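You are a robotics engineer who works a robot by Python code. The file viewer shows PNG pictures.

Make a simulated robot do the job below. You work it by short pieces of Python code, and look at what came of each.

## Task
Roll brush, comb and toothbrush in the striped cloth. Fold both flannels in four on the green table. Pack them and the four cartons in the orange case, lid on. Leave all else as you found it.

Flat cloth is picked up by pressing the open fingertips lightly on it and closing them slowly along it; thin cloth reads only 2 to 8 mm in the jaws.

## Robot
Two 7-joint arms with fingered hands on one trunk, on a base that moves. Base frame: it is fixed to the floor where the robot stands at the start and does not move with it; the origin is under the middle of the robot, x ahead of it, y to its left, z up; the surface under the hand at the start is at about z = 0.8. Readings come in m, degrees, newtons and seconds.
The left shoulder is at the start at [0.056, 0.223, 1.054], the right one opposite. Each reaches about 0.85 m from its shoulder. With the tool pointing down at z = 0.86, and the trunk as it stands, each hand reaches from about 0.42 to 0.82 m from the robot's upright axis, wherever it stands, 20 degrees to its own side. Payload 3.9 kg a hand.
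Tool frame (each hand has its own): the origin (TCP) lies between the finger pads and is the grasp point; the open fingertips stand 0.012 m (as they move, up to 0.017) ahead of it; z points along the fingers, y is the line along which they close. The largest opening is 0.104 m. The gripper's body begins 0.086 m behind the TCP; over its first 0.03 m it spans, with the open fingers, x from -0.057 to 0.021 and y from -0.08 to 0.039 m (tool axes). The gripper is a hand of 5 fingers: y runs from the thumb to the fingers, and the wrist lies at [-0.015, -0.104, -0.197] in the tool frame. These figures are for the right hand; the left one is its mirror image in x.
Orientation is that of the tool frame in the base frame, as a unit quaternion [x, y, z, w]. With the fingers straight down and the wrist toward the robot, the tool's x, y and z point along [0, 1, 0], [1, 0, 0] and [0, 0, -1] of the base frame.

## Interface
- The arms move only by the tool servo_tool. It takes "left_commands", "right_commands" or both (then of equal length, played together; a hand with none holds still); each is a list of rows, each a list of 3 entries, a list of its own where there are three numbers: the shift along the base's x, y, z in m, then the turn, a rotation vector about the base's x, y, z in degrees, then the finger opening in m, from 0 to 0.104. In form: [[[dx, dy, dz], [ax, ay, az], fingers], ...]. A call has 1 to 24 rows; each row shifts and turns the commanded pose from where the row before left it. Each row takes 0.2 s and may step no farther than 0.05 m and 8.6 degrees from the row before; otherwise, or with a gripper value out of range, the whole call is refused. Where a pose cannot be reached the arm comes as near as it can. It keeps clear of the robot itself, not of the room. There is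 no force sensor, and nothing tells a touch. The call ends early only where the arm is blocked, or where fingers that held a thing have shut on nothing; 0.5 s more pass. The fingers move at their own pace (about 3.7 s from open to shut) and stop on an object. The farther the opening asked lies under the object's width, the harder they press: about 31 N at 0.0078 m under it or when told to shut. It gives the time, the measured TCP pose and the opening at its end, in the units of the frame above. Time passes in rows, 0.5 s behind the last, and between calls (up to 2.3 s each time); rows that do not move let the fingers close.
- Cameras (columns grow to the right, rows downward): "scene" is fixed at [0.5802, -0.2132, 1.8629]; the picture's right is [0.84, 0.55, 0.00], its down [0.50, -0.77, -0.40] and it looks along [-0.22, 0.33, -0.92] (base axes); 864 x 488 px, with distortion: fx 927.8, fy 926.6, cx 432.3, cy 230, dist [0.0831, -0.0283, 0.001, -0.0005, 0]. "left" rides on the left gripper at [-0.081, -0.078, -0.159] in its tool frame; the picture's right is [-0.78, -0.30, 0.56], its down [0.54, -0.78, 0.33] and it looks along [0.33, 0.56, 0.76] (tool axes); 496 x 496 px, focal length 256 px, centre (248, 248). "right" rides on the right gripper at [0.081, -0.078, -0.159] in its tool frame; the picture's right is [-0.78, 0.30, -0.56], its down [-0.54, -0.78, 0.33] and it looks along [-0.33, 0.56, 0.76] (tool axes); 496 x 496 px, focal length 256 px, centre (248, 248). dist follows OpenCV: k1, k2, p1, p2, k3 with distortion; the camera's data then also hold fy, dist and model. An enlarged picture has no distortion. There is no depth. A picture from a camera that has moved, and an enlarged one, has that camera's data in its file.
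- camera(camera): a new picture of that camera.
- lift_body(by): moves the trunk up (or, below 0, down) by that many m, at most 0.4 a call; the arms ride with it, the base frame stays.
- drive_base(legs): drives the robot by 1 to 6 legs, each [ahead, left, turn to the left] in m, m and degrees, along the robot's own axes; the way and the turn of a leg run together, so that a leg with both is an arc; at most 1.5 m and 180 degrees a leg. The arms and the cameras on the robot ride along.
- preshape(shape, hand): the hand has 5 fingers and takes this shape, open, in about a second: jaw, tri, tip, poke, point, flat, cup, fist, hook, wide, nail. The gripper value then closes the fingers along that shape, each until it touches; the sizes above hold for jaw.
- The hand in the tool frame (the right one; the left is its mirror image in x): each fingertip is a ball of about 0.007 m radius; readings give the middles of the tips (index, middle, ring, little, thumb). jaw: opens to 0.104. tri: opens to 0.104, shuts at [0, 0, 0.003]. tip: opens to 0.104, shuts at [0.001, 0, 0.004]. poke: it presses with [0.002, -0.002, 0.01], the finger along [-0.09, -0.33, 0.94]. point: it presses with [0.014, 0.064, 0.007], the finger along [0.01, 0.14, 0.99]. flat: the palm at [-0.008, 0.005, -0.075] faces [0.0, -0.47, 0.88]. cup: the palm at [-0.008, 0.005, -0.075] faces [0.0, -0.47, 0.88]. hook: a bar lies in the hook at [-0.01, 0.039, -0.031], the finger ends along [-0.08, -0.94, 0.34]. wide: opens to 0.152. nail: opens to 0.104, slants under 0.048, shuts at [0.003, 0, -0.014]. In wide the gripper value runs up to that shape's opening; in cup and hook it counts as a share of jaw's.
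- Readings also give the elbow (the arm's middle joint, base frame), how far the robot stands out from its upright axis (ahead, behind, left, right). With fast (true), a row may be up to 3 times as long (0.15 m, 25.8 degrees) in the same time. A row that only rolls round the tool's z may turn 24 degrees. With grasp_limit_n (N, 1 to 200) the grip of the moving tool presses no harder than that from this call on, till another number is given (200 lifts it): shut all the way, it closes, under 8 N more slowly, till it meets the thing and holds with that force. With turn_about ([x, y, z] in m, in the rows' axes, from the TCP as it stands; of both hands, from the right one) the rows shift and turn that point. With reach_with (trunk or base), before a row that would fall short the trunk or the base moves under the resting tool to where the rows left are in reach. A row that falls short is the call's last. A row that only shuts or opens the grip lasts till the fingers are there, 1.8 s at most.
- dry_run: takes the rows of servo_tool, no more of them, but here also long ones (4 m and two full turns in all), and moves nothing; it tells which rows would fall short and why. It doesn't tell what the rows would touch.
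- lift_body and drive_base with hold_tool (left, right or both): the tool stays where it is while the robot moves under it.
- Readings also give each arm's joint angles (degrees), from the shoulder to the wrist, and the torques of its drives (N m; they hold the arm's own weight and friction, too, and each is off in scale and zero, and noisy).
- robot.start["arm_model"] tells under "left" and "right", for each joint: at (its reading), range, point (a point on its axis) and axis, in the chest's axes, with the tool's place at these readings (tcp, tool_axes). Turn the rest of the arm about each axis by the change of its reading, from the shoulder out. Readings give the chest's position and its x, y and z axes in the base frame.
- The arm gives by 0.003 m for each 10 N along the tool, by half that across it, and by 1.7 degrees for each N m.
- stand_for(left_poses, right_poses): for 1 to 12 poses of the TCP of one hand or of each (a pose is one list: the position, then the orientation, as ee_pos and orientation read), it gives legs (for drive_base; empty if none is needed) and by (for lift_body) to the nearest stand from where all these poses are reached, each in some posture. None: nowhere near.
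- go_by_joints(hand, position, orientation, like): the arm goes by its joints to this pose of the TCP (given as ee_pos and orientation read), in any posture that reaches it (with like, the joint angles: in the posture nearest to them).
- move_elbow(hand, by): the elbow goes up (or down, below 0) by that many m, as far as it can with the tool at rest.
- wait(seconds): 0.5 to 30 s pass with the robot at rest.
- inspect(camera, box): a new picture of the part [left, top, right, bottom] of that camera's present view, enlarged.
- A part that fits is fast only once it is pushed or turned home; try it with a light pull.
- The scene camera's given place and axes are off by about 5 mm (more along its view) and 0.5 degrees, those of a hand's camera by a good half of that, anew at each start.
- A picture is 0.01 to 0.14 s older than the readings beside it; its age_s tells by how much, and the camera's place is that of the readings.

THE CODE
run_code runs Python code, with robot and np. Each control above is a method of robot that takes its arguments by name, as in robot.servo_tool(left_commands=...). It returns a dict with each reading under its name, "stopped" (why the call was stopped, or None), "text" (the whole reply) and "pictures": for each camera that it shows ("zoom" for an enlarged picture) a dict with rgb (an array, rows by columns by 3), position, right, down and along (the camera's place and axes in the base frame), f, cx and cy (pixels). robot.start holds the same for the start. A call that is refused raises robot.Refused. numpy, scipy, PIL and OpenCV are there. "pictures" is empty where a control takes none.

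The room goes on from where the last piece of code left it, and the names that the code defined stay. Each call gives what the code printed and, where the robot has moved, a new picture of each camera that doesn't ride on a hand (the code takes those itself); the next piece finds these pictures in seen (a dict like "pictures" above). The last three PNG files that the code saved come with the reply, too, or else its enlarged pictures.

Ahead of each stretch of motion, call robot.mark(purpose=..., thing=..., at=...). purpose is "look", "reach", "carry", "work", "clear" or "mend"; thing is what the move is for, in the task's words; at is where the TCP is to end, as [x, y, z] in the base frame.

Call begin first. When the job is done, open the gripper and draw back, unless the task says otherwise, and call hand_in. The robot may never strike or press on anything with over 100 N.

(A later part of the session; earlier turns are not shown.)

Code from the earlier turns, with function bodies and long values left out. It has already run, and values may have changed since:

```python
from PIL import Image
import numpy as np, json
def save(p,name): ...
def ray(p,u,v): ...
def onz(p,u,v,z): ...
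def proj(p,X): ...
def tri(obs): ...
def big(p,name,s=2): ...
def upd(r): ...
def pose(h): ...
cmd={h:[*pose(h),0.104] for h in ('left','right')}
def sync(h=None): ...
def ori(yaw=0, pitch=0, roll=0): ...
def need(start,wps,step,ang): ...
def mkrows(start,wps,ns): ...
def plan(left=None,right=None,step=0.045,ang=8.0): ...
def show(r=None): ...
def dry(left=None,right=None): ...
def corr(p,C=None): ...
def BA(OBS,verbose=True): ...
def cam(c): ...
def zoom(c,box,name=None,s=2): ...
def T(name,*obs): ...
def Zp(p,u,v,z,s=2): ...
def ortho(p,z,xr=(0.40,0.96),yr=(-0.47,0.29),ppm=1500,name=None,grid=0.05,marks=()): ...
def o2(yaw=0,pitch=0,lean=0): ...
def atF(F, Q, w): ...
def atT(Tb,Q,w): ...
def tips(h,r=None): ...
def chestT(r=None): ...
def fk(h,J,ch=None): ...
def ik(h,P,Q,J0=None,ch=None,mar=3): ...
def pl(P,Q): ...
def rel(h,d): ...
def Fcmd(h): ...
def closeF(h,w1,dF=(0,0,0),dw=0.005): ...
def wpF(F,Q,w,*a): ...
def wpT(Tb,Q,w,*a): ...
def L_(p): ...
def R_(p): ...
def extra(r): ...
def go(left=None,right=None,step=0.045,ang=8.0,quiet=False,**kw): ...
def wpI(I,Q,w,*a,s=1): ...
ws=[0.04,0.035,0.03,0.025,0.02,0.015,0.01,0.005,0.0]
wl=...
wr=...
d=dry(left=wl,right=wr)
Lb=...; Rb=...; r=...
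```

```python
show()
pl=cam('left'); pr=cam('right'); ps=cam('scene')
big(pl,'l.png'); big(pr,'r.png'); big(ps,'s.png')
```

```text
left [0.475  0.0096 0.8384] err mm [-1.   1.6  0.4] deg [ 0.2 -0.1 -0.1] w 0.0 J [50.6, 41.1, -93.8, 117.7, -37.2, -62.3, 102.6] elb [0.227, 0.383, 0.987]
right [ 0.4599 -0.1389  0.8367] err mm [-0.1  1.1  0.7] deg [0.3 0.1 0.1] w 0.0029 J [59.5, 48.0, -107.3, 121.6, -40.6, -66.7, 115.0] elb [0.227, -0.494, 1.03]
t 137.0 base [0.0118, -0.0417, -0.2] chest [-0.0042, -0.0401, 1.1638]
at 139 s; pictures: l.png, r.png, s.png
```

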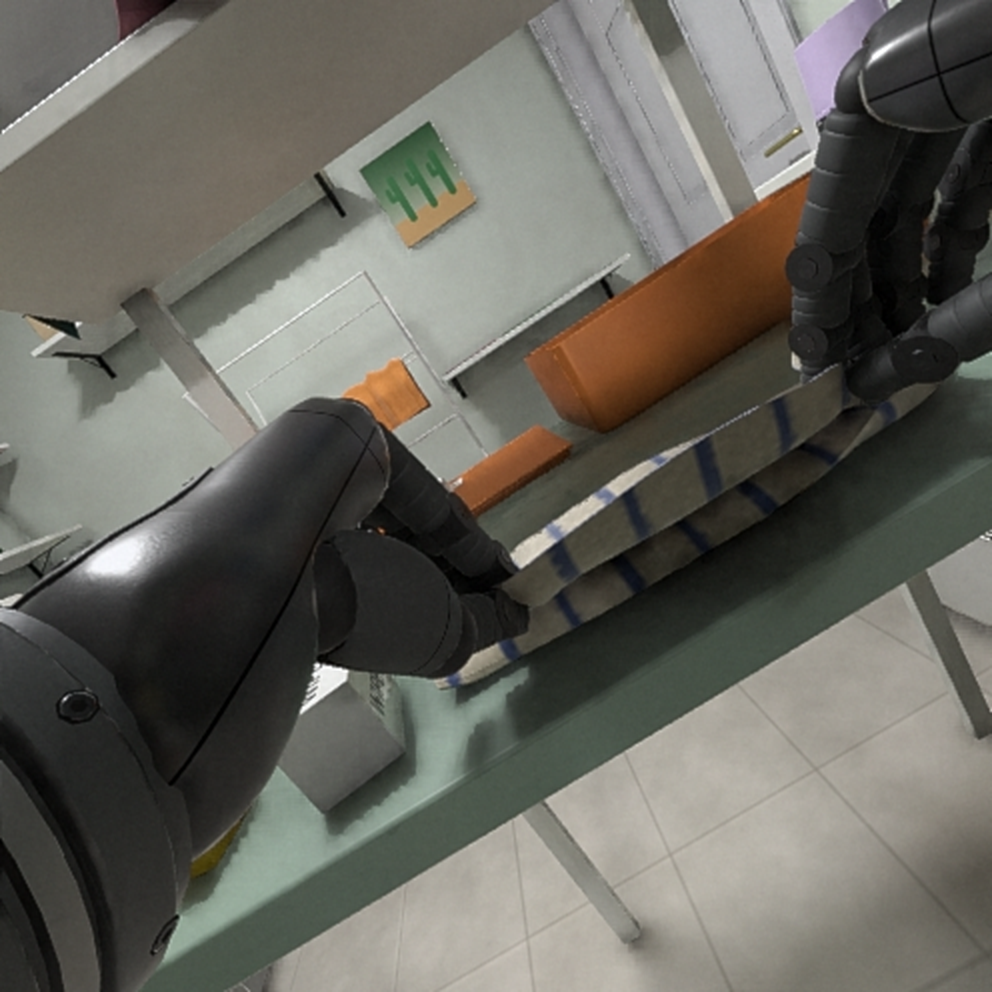

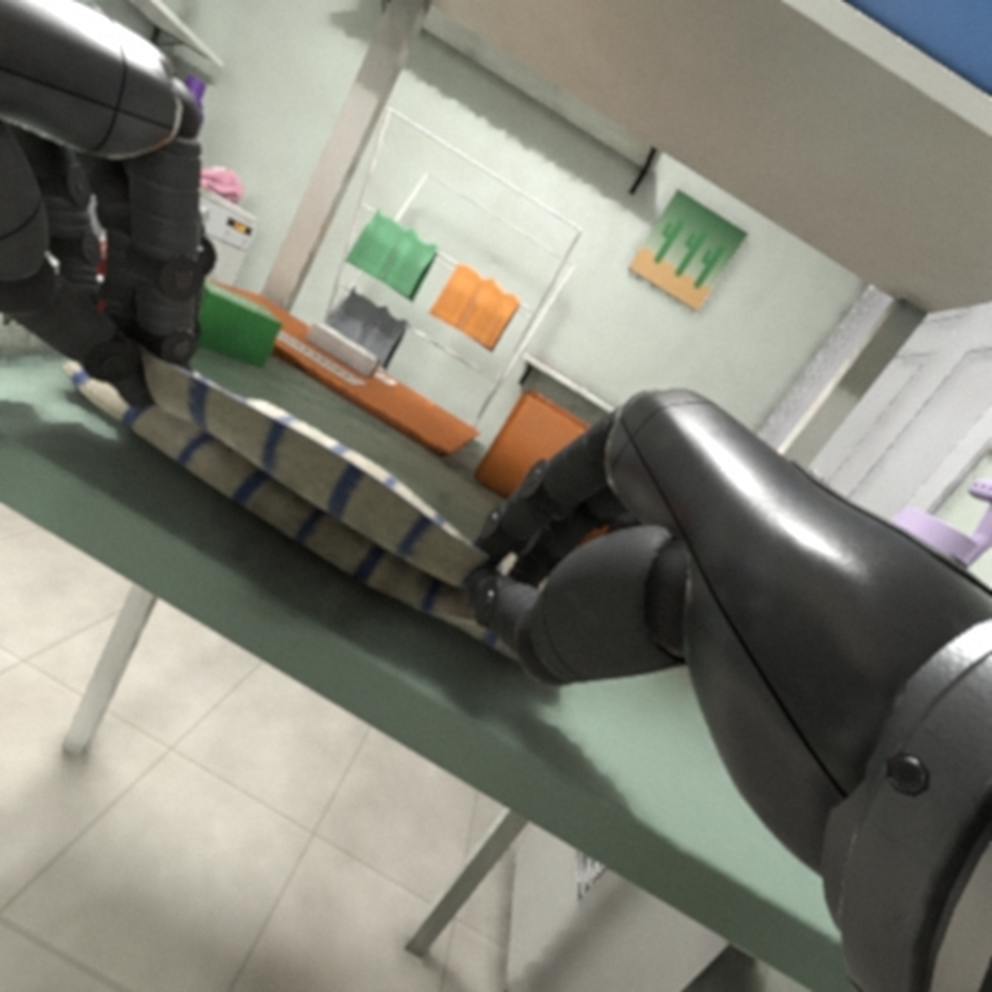

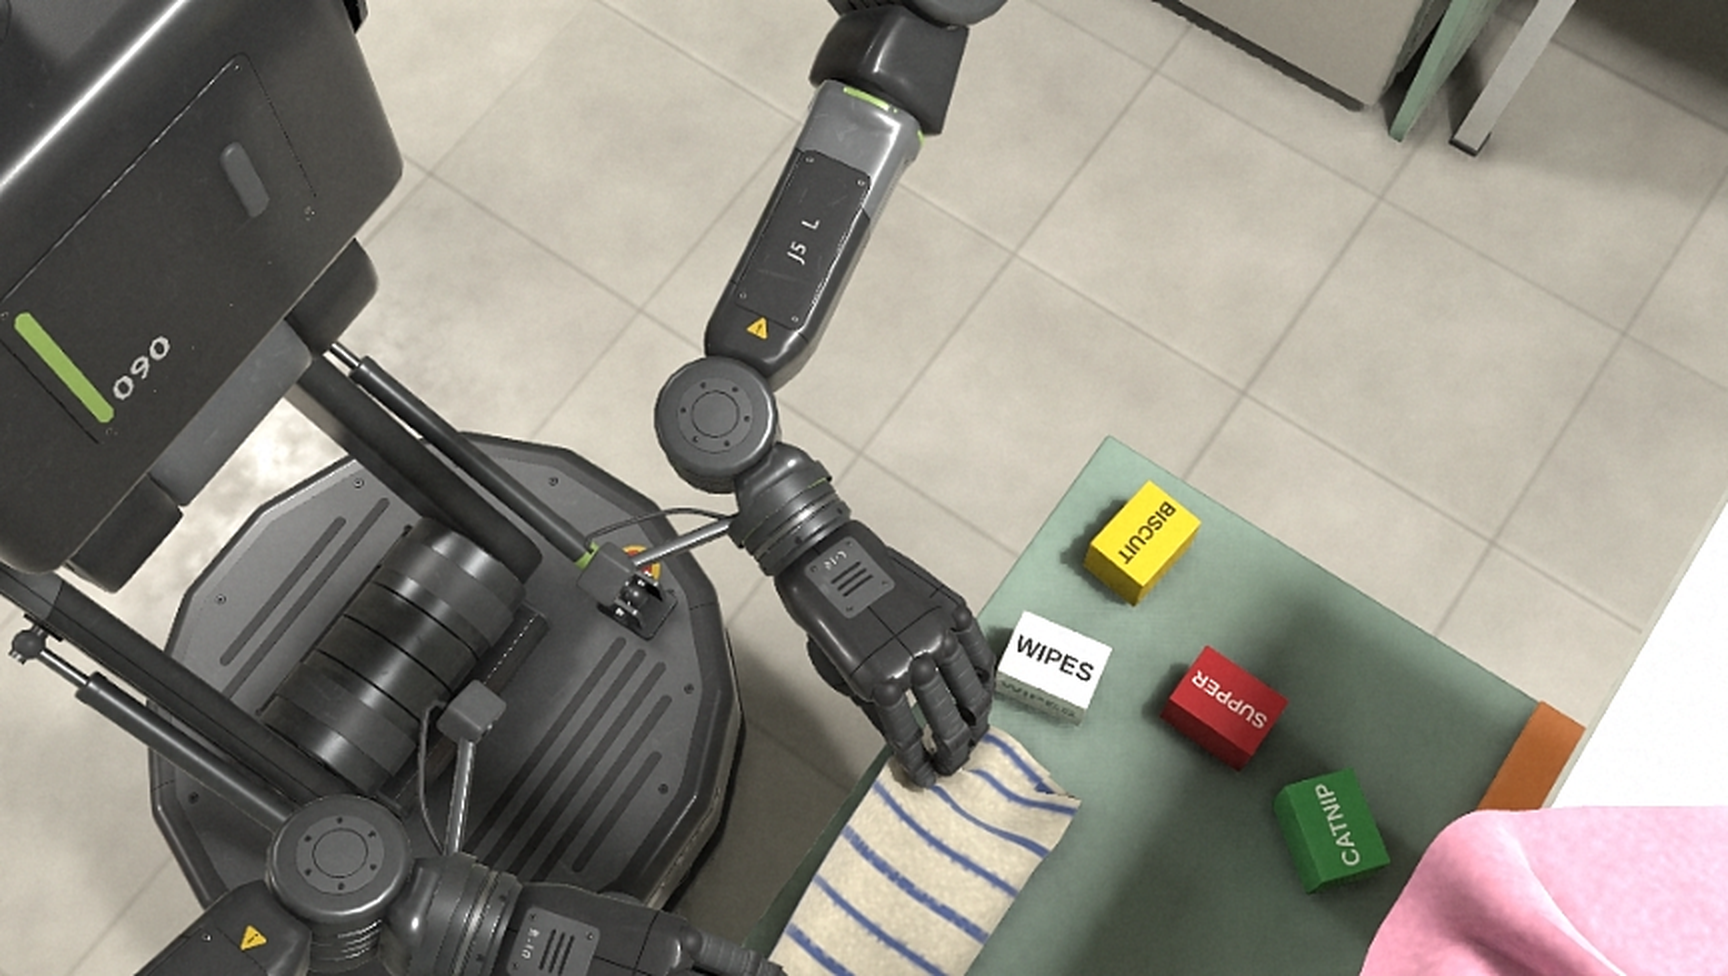

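```python
QL=cmd['left'][1]; QR=cmd['right'][1]
print(np.round(tips('left'),3)); print(np.round(tips('right'),3))
robot.mark(purpose='work',thing='striped cloth',at=[0.458,-0.139,0.823])
go(left=[(np.array([0.474,0.010,0.823]),QL,0,0.008)],right=[(np.array([0.458,-0.139,0.822]),QR,0,0.008)],quiet=True)
tl=tips('left')[4]; tr=tips('right')[4]; print(tl,tr)
robot.mark(purpose='clear',thing='striped cloth',at=[0.41,-0.135,0.86])
def Tcmd(h):
    P,Q,w=cmd[h]; return P+Q.apply([0,-(w/2+0.008),0.003])
TL=Tcmd('left');TR=Tcmd('right')
go(left=[wpT(TL,QL,0.03),wpT(TL+[-0.055,0,0.004],QL,0.05,0.014),wpT(TL+[-0.075,0.02,0.04],QL,0.06,0.025)],
   right=[wpT(TR,QR,0.03),wpT(TR+[-0.045,0,0.004],QR,0.05,0.014),wpT(TR+[-0.06,0.0,0.04],QR,0.06,0.025)])
pl=cam('left'); pr=cam('right'); ps=cam('scene')
big(pl,'l.png'); big(pr,'r.png'); big(ps,'s.png')
```

```text
[[0.475 0.005 0.836]
 [0.481 0.019 0.835]
 [0.484 0.036 0.835]
 [0.482 0.053 0.845]
 [0.472 0.012 0.83 ]]
[[ 0.469 -0.132  0.841]
 [ 0.466 -0.149  0.838]
 [ 0.47  -0.164  0.834]
 [ 0.467 -0.183  0.844]
 [ 0.458 -0.138  0.836]]
[0.4693 0.0138 0.814 ] [ 0.4563 -0.1377  0.8219]
left [0.4189 0.0272 0.8828] err mm [-1.1  2.   0.4] deg [ 0.2 -0.1 -0.1] w 0.058 J [49.1, 47.6, -93.8, 133.3, -36.6, -69.5, 96.5] elb [0.205, 0.412, 0.9981]
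right [ 0.419  -0.136   0.8826] err mm [-0.3 -0.4  1.2] deg [-0.2 -0.2  0. ] w 0.0602 J [61.2, 50.8, -108.0, 134.4, -37.9, -74.2, 107.8] elb [0.221, -0.505, 1.04]
t 142.1 base [0.0118, -0.0417, -0.2] chest [-0.0042, -0.0401, 1.1632]
at 142 s; pictures: scene, l.png, r.png, s.png
```

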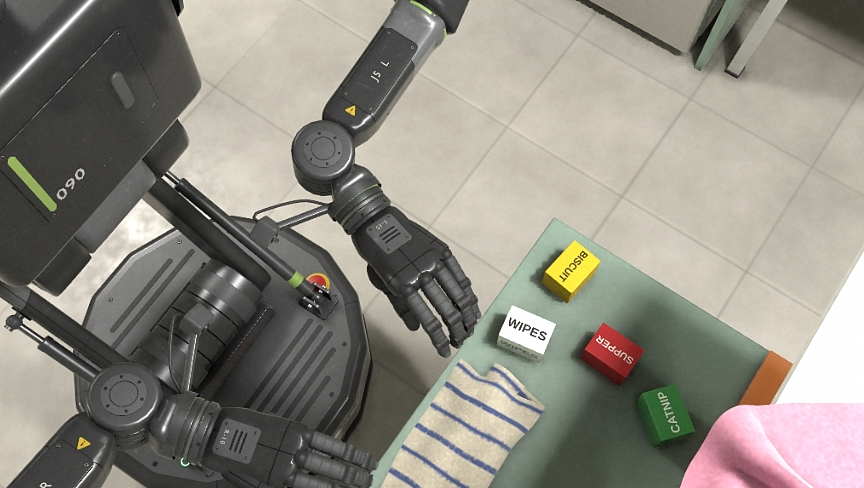

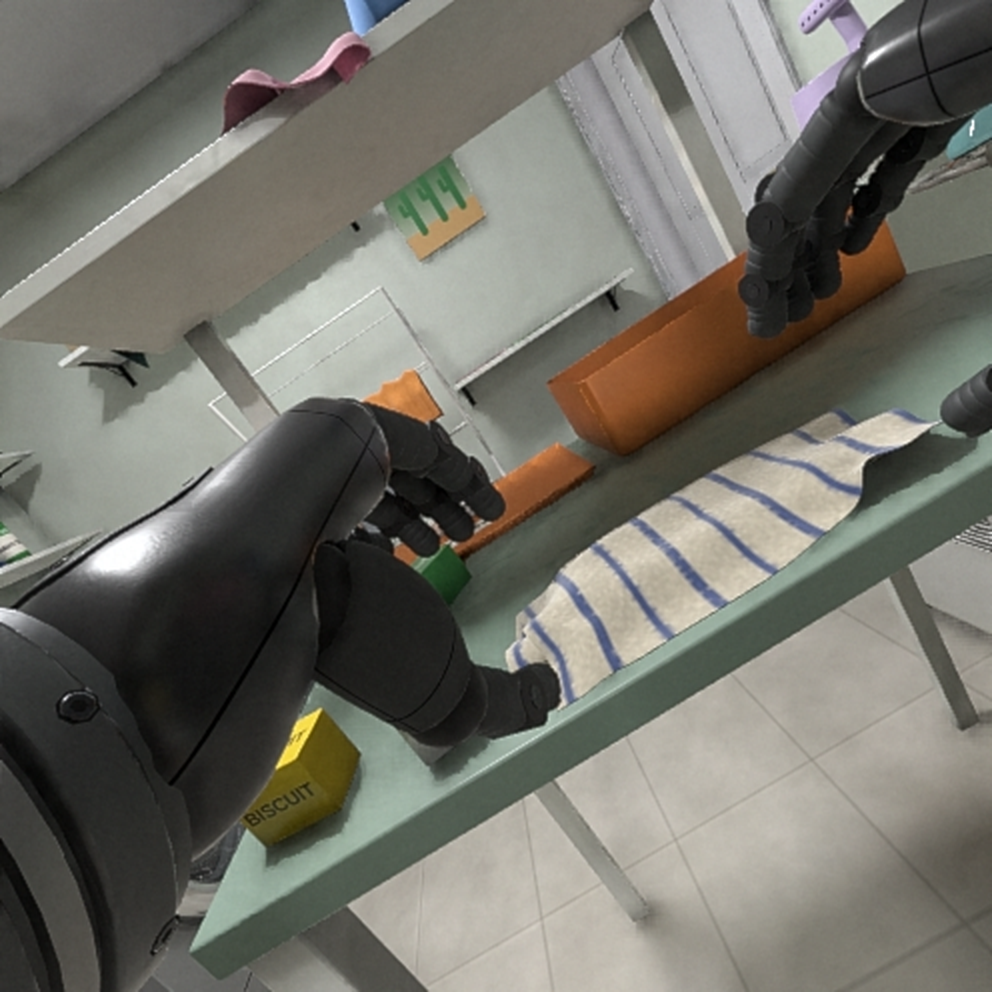

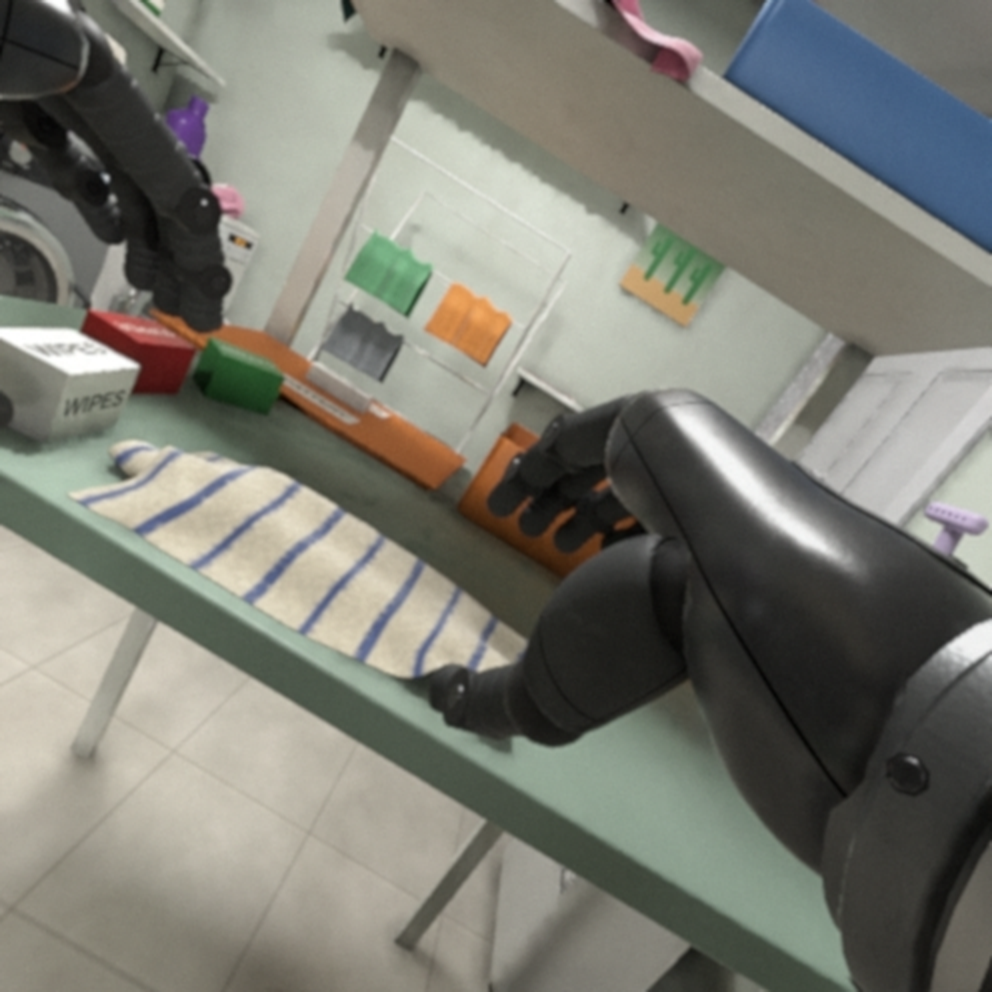

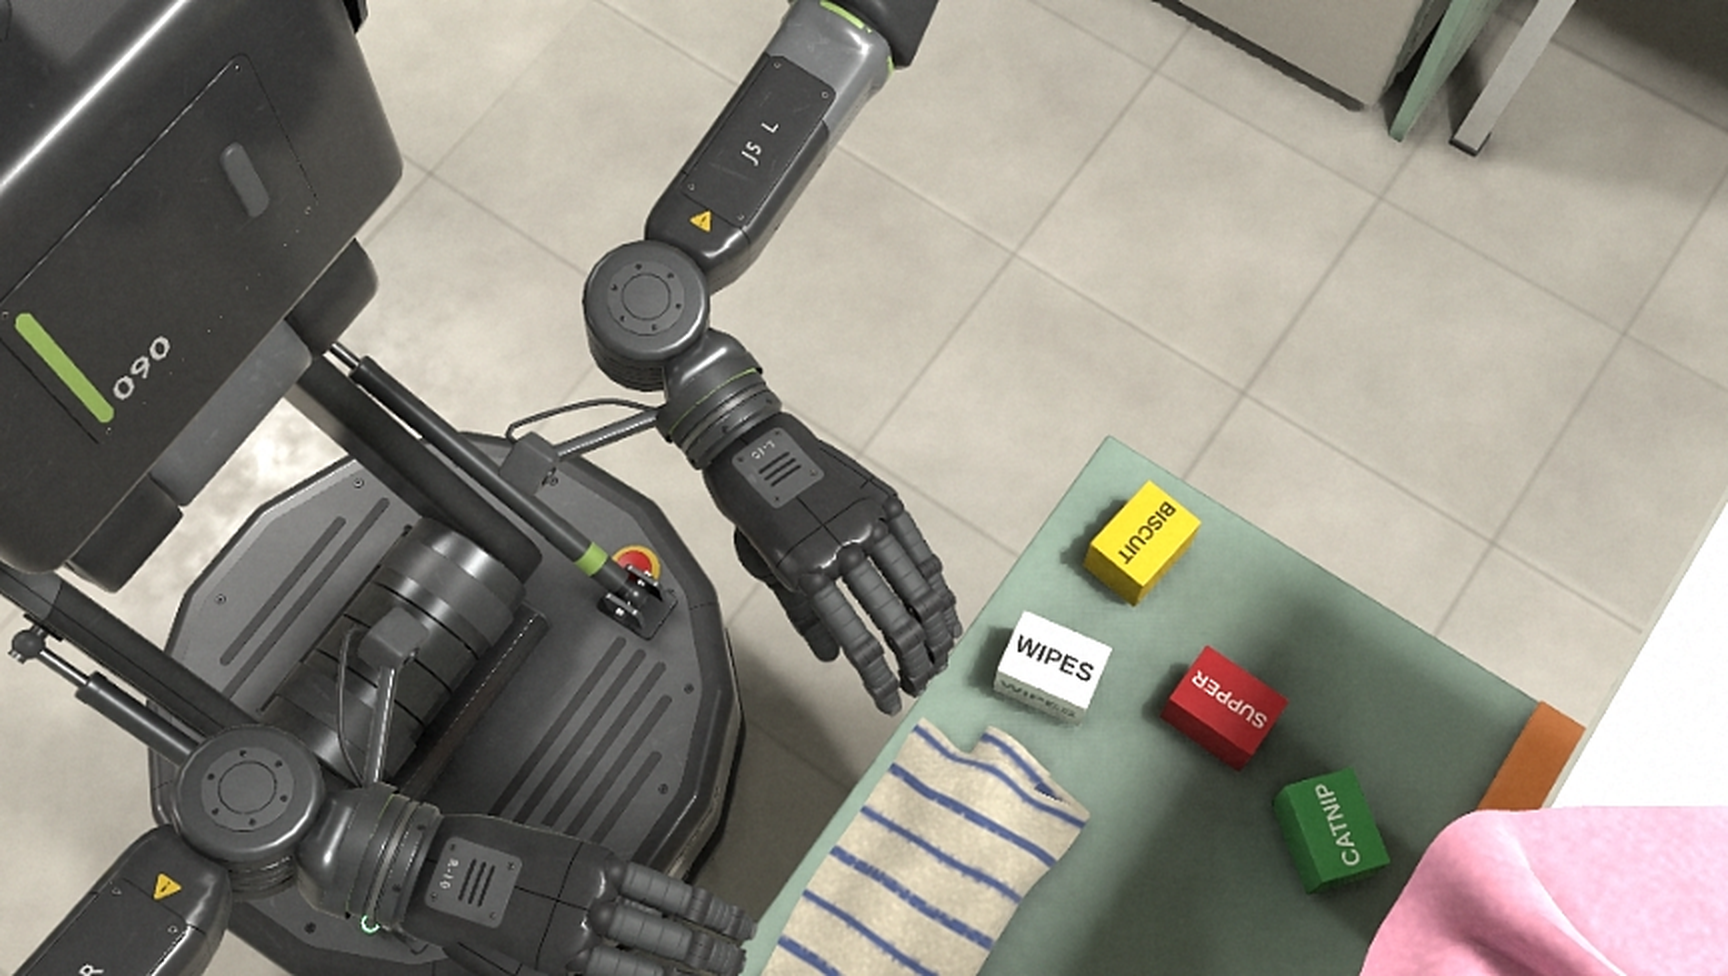

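```python
a=ortho(ps,0.812,(0.42,0.62),(-0.24,0.12),2500,None,0.02)
b=ortho(pl,0.812,(0.42,0.62),(-0.24,0.12),2500,None,0.02)
c=ortho(pr,0.812,(0.42,0.62),(-0.24,0.12),2500,None,0.02)
I=Image.new('RGB',(a.width,a.height*3)); I.paste(a,(0,0)); I.paste(b,(0,a.height)); I.paste(c,(0,2*a.height)); I.save('o.png')
zl=zoom('left',[240,170,490,380],'zl.png'); zr=zoom('right',[20,190,290,370],'zr.png')
print(pl['position'],pr['position'])
```

```text
[0.2388 0.0057 0.9556] [ 0.2412 -0.1089  0.9558]
at 142 s; pictures: o.png, zl.png, zr.png
```

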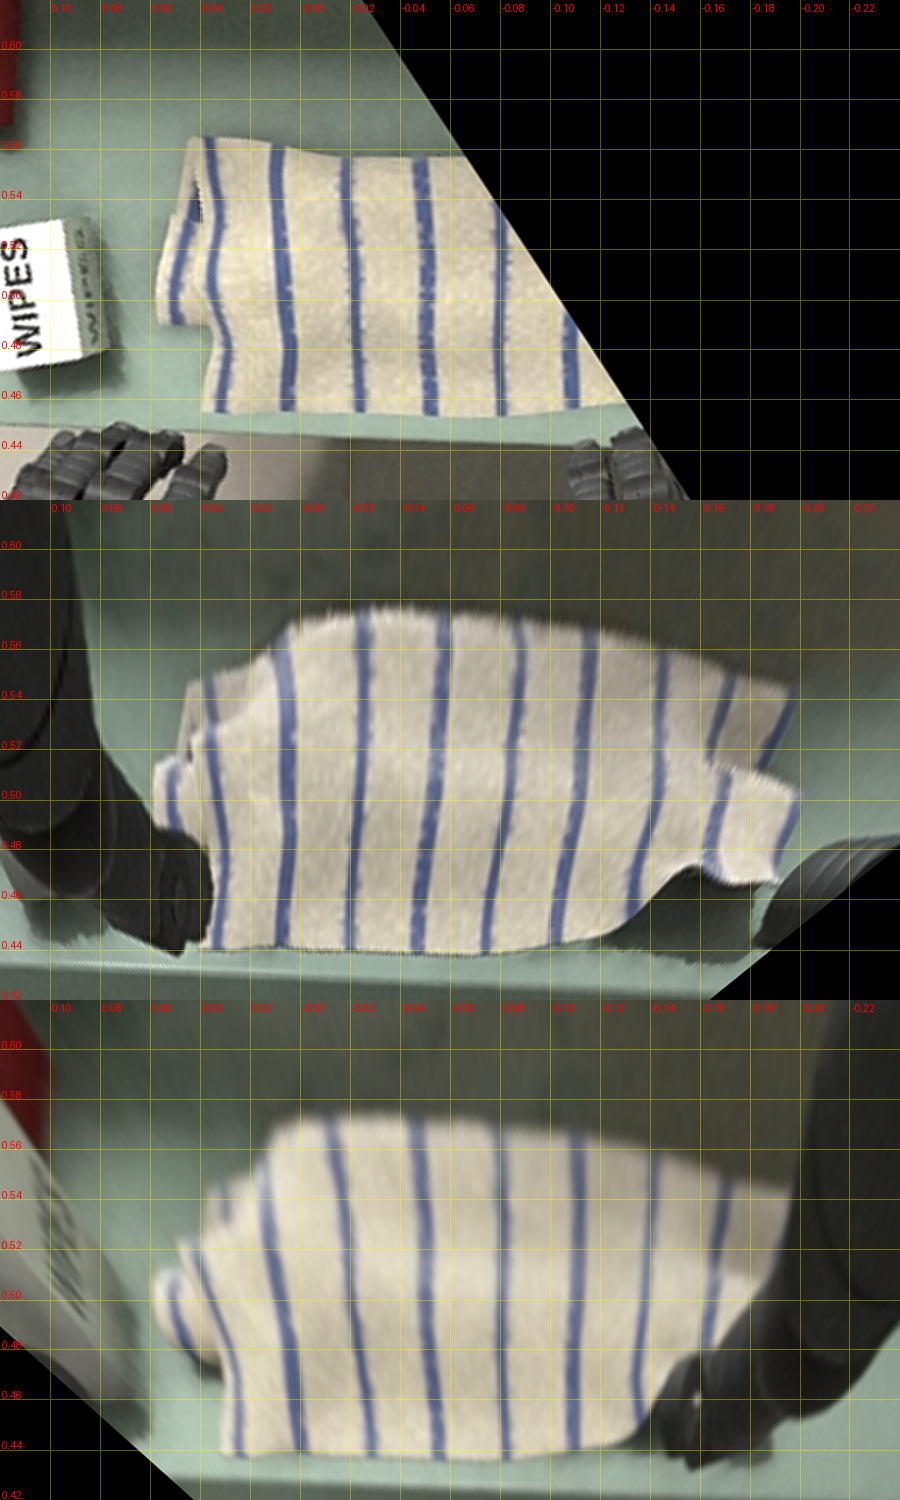

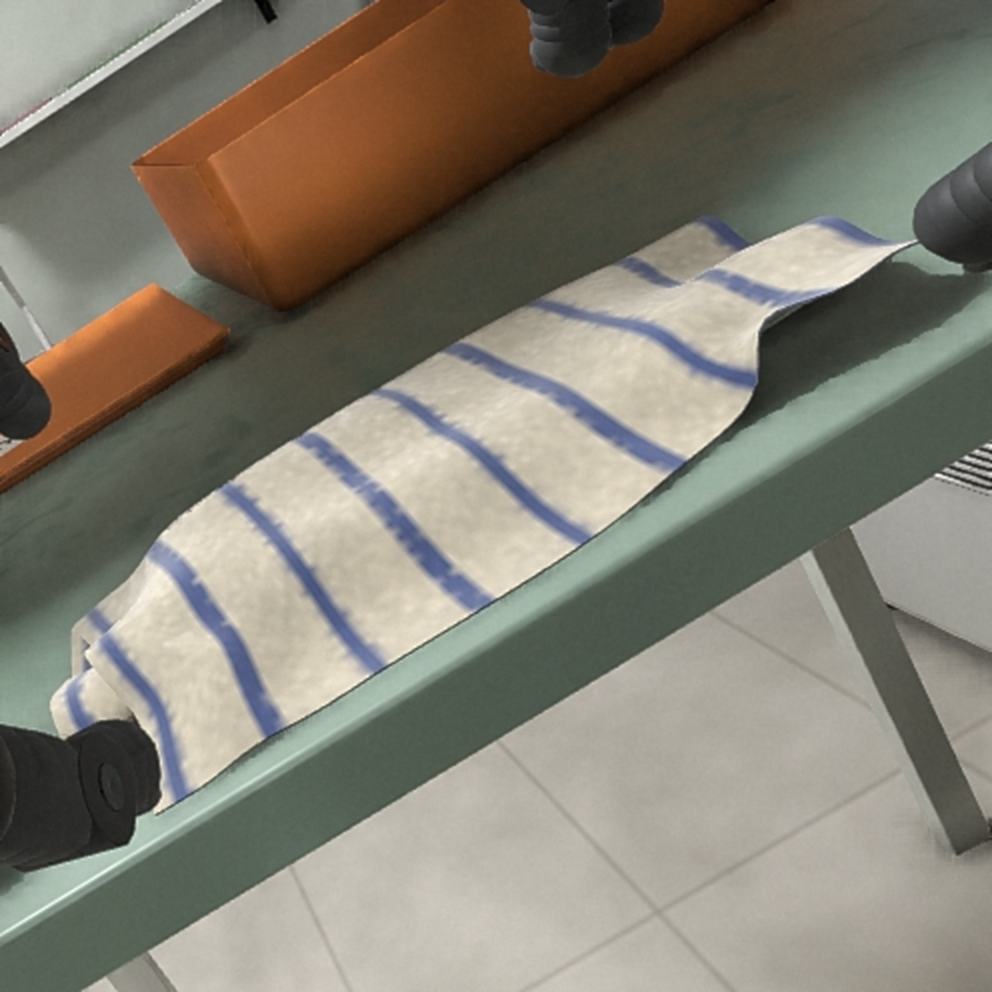

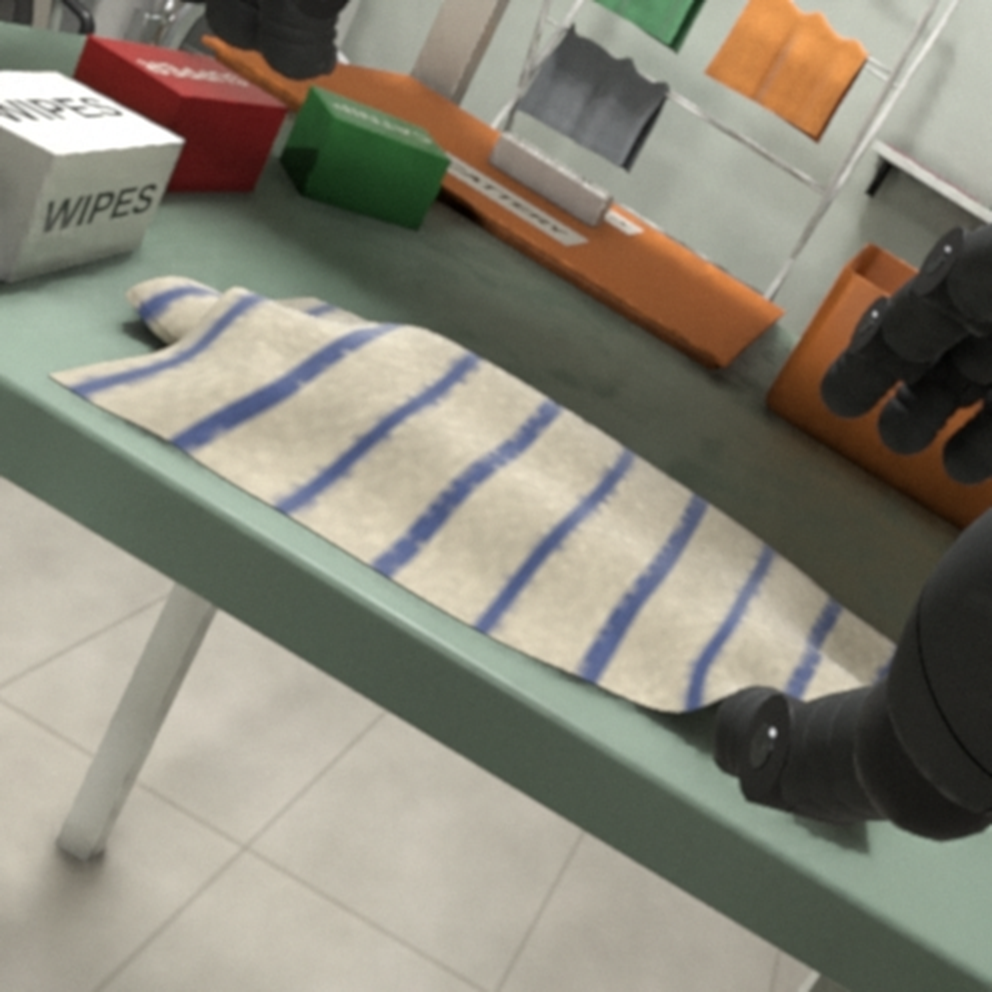

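```python
Qg=o2(-1,0,0)
robot.mark(purpose='reach',thing='striped cloth roll',at=[0.524,-0.056,0.8115])
QL2=o2(-35,35,-7)
go(left=[(np.array([0.405,0.12,0.915]),o2(-25,38,-7),0.06),(np.array([0.40,0.16,0.93]),QL2,0.06)],
   right=[(np.array([0.49,-0.09,0.875]),o2(3,16,3),0.08),(np.array([0.524,-0.056,0.842]),Qg,0.082)])
print(np.round(tips('right'),4))
pl=cam('left'); pr=cam('right'); ps=cam('scene')
big(pl,'l.png'); big(pr,'r.png'); zs=zoom('scene',[340,330,600,488],'s.png')
```

```text
left [0.3985 0.163  0.9292] err mm [-1.5  3.  -0.8] deg [-0.1 -0.   0.1] w 0.0581 J [59.0, 87.3, -87.1, 133.1, -42.3, -9.4, 118.0] elb [0.065, 0.509, 1.144]
right [ 0.5246 -0.0554  0.8432] err mm [0.6 0.6 1.2] deg [-0.1  0.2  0. ] w 0.0819 J [76.8, 20.5, -92.0, 97.1, 37.4, -78.7, 84.2] elb [0.337, -0.359, 1.076]
t 144.1 base [0.0118, -0.0417, -0.2] chest [-0.0042, -0.0385, 1.1642]
[[ 0.5727 -0.0495  0.8393]
 [ 0.572  -0.0674  0.839 ]
 [ 0.572  -0.0843  0.8413]
 [ 0.5733 -0.0989  0.8592]
 [ 0.4757 -0.0547  0.8405]]
at 144 s; pictures: scene, l.png, r.png, s.png
```

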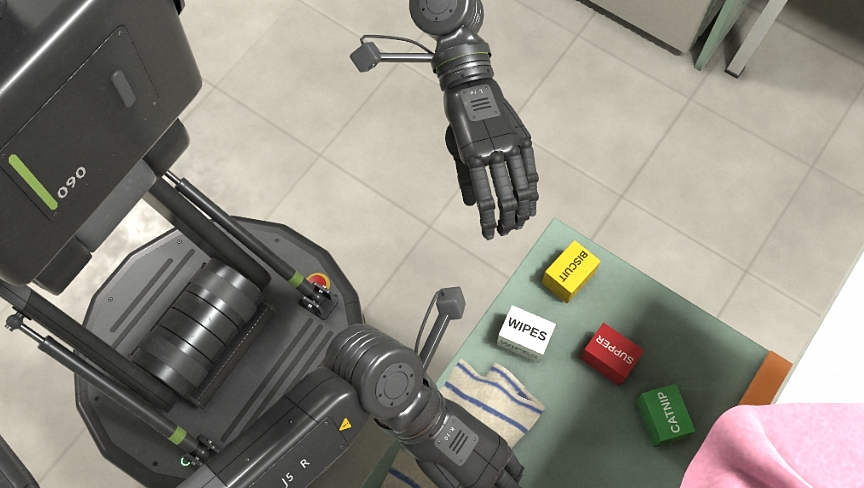

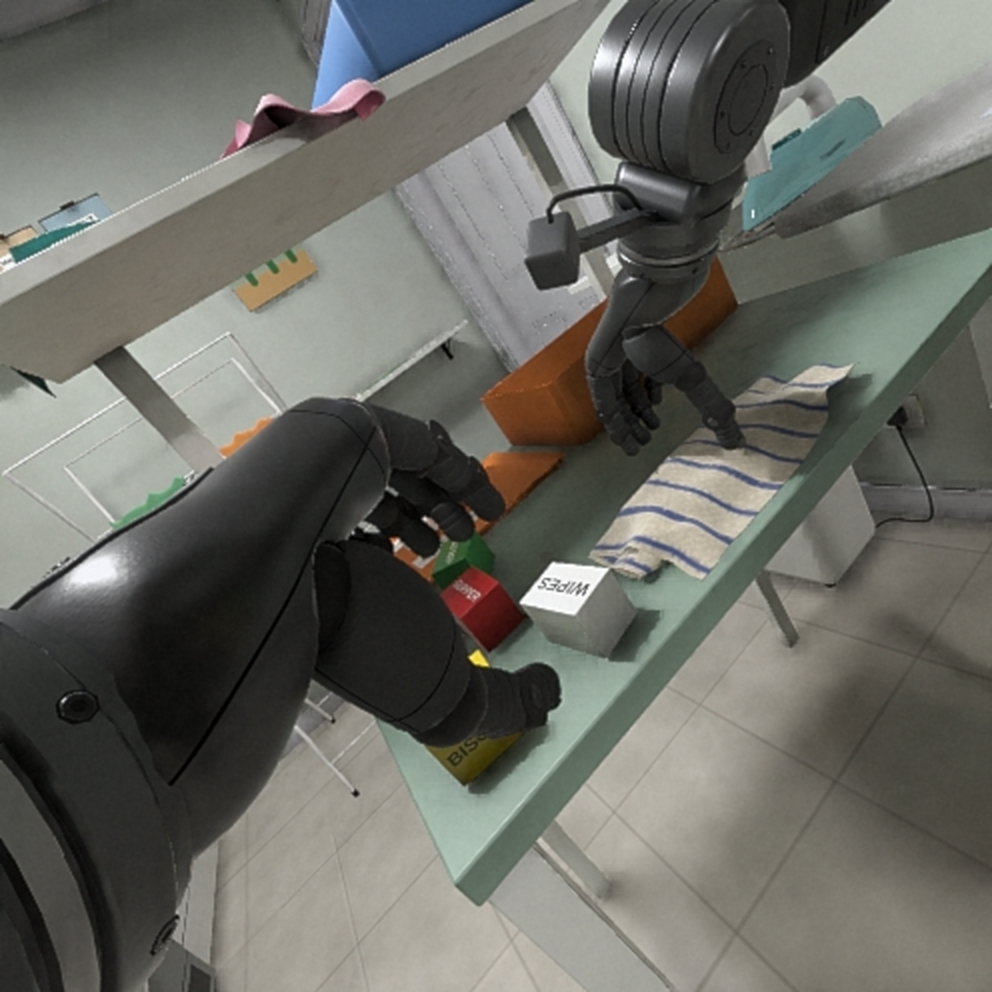

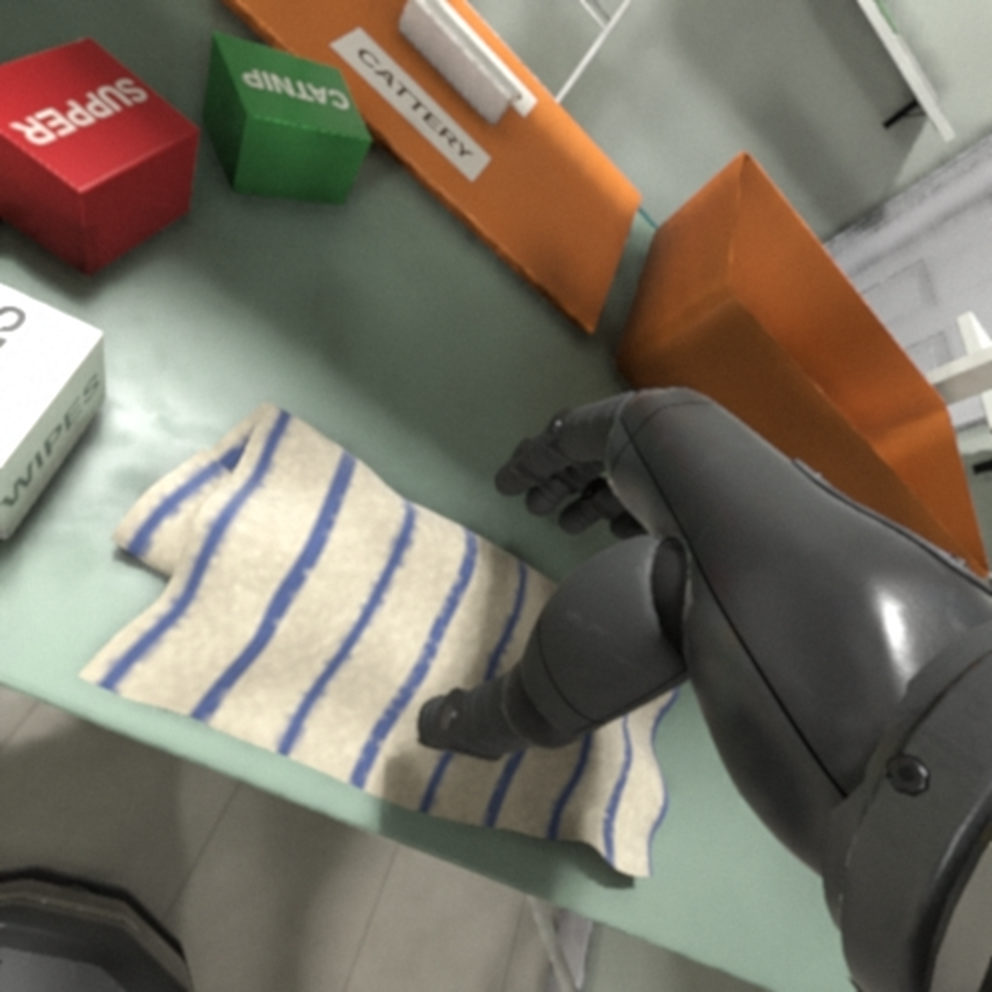

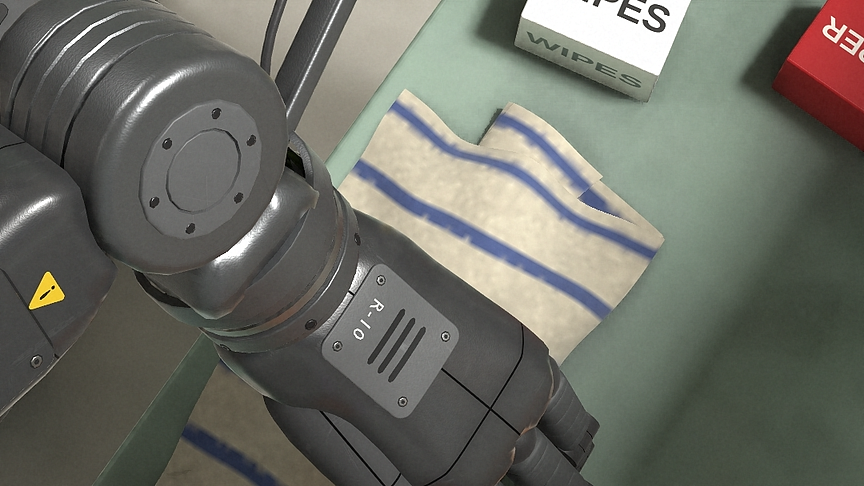

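```python
go(right=[(np.array([0.524,-0.056,0.818]),Qg,0.082,0.013),(np.array([0.524,-0.056,0.811]),Qg,0.082,0.005)],quiet=True)
print(np.round(tips('right'),4))
P=cmd['right'][0]
r=go(right=[(P,Qg,0.074),(P,Qg,0.066),(P,Qg,0.058),(P,Qg,0.05),(P,Qg,0.042)],grasp_limit_n=8)
print(np.round(tips('right'),4))
pl=cam('left'); pr=cam('right'); ps=cam('scene')
zl=zoom('left',[270,160,450,320],'l.png'); big(pr,'r.png'); zs=zoom('scene',[340,330,600,488],'s.png')
```

```text
[[ 0.5722 -0.0492  0.8082]
 [ 0.5715 -0.0671  0.8079]
 [ 0.5715 -0.084   0.8102]
 [ 0.5728 -0.0986  0.8281]
 [ 0.4752 -0.0544  0.8094]]
left [0.3986 0.1633 0.9297] err mm [-1.4  3.3 -0.3] deg [-0.2 -0.2  0.1] w 0.0581 J [59.0, 87.3, -87.2, 133.1, -42.0, -9.5, 117.8] elb [0.065, 0.509, 1.144]
right [ 0.5245 -0.0553  0.8128] err mm [0.5 0.7 1.8] deg [-0.1  0.1  0. ] w 0.0526 J [73.7, 19.9, -93.2, 94.7, 34.1, -76.2, 84.9] elb [0.332, -0.356, 1.059]
t 147.8 base [0.0118, -0.0417, -0.2] chest [-0.0044, -0.0382, 1.1642]
[[ 0.56   -0.0496  0.8084]
 [ 0.559  -0.0666  0.8084]
 [ 0.5547 -0.0845  0.8119]
 [ 0.5548 -0.0973  0.8249]
 [ 0.4917 -0.0552  0.8099]]
at 151 s; pictures: scene, l.png, r.png, s.png
```

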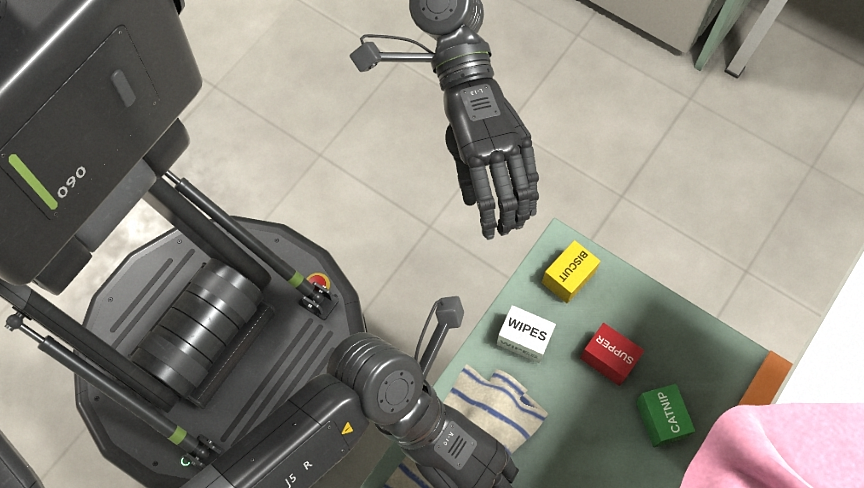

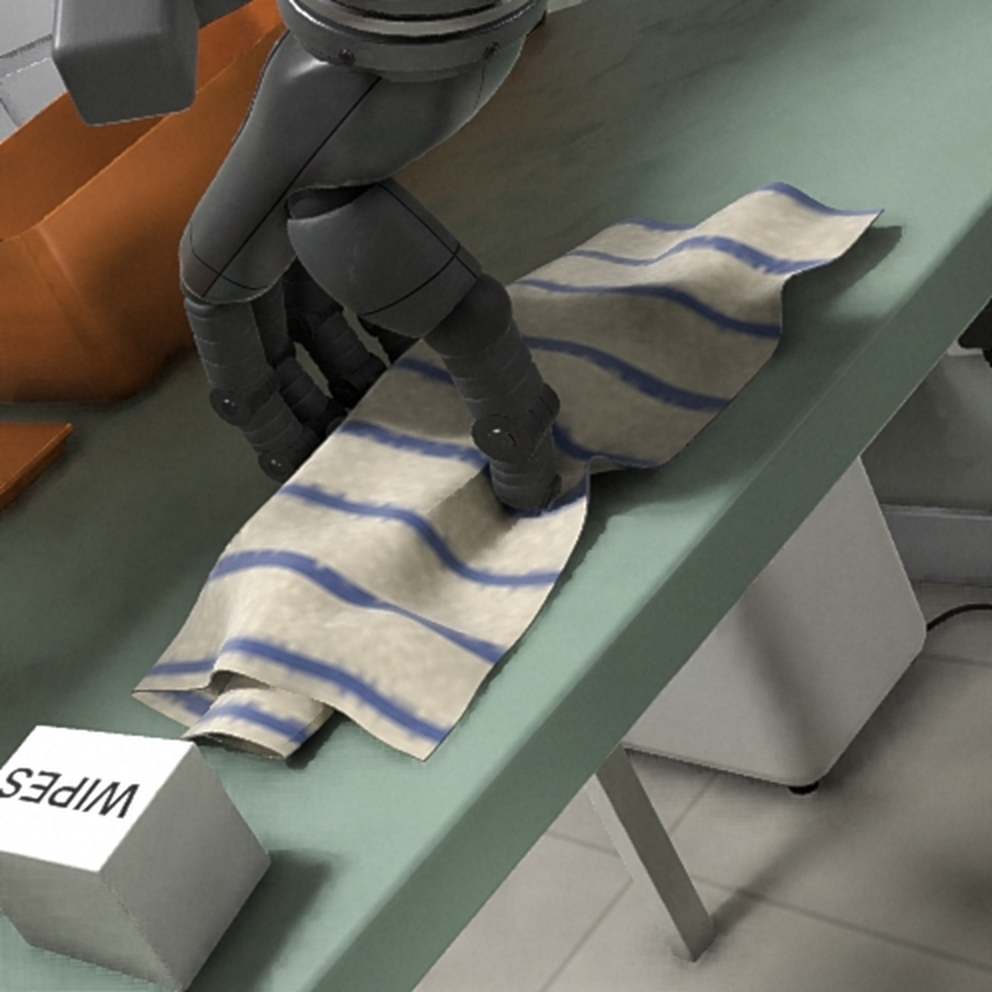

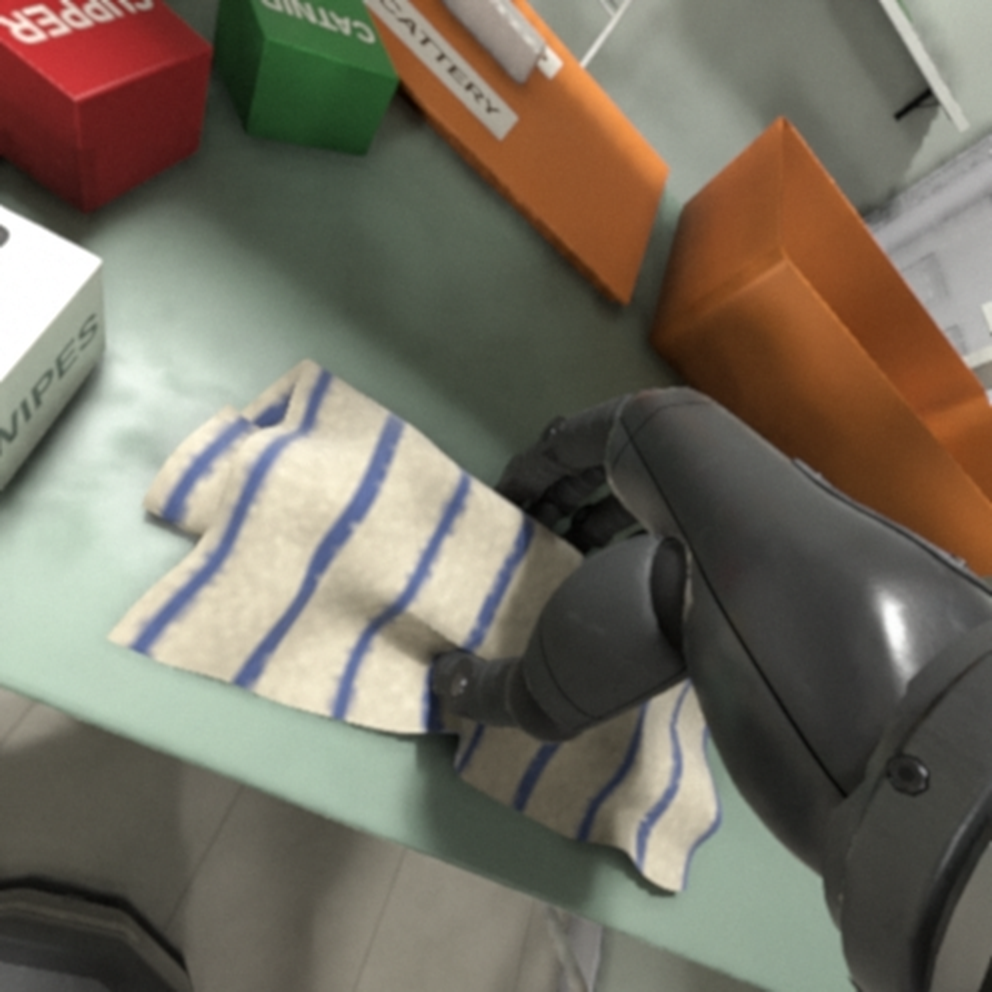

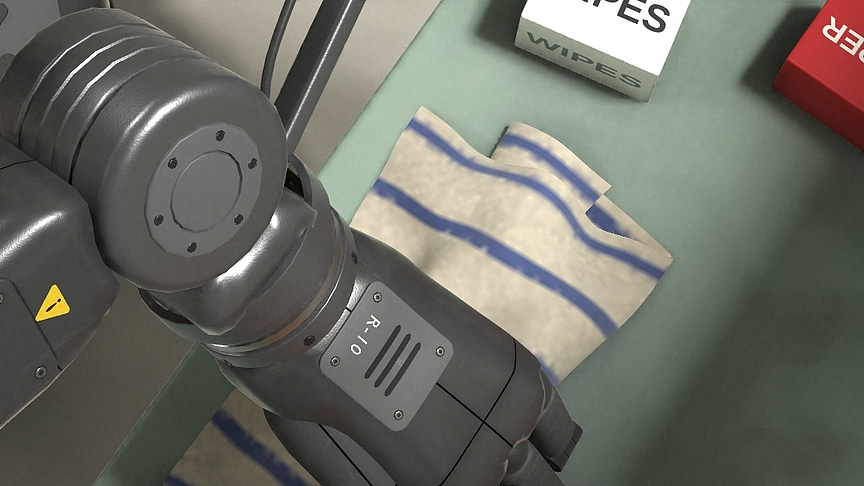

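```python
robot.mark(purpose='carry',thing='striped cloth roll',at=[0.526,-0.06,0.84])
r=go(right=[(np.array([0.524,-0.056,0.823]),Qg,0.042,0.006),(np.array([0.526,-0.060,0.84]),Qg,0.042,0.01)])
print(np.round(tips('right'),4))
pl=cam('left'); pr=cam('right'); ps=cam('scene')
zl=zoom('left',[270,150,450,310],'l.png'); big(pr,'r.png'); zs=zoom('scene',[340,330,600,488],'s.png')
```

```text
STOPPED: stopped in row 4 (right hand): the held thing left the tool; the commanded pose is now the measured one
left [0.3988 0.1633 0.9297] err mm [-1.2  3.3 -0.3] deg [-0.2 -0.2  0.1] w 0.0581 J [59.3, 87.5, -87.2, 133.3, -41.3, -9.4, 117.2] elb [0.065, 0.509, 1.144]
right [ 0.5261 -0.059   0.8407] err mm [0.1 1.  0.7] deg [-0.1  0.1  0. ] w 0.0395 J [76.9, 21.0, -92.2, 97.1, 37.3, -78.2, 84.0] elb [0.336, -0.362, 1.075]
t 152.8 base [0.0118, -0.0417, -0.2] chest [-0.0039, -0.0382, 1.1631]
Traceback (most recent call last):
  File "code79", line 2, in <module>
    r=go(right=[(np.array([0.524,-0.056,0.823]),Qg,0.042,0.006),(np.array([0.526,-0.060,0.84]),Qg,0.042,0.01)])
  File "code54", line 18, in go
    raise RuntimeError('move ended off its aim')
RuntimeError: move ended off its aim
at 153 s; pictures: scene
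```

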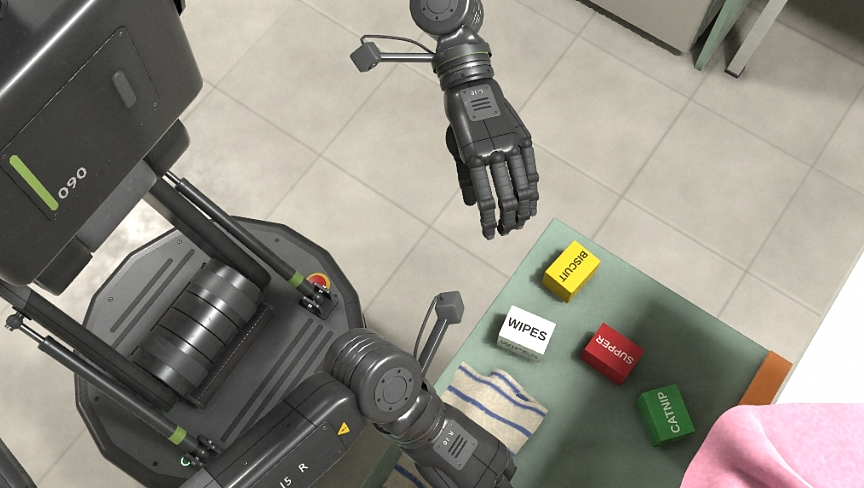

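```python
print(np.round(tips('right'),4))
pl=cam('left'); pr=cam('right'); ps=cam('scene')
zl=zoom('left',[270,150,450,310],'l.png'); big(pr,'r.png'); zs=zoom('scene',[340,330,600,488],'s.png')
```

```text
[[ 0.5541 -0.0542  0.837 ]
 [ 0.5542 -0.0708  0.8368]
 [ 0.5541 -0.0875  0.8404]
 [ 0.5568 -0.1021  0.853 ]
 [ 0.4977 -0.0583  0.8381]]
at 153 s; pictures: l.png, r.png, s.png
```

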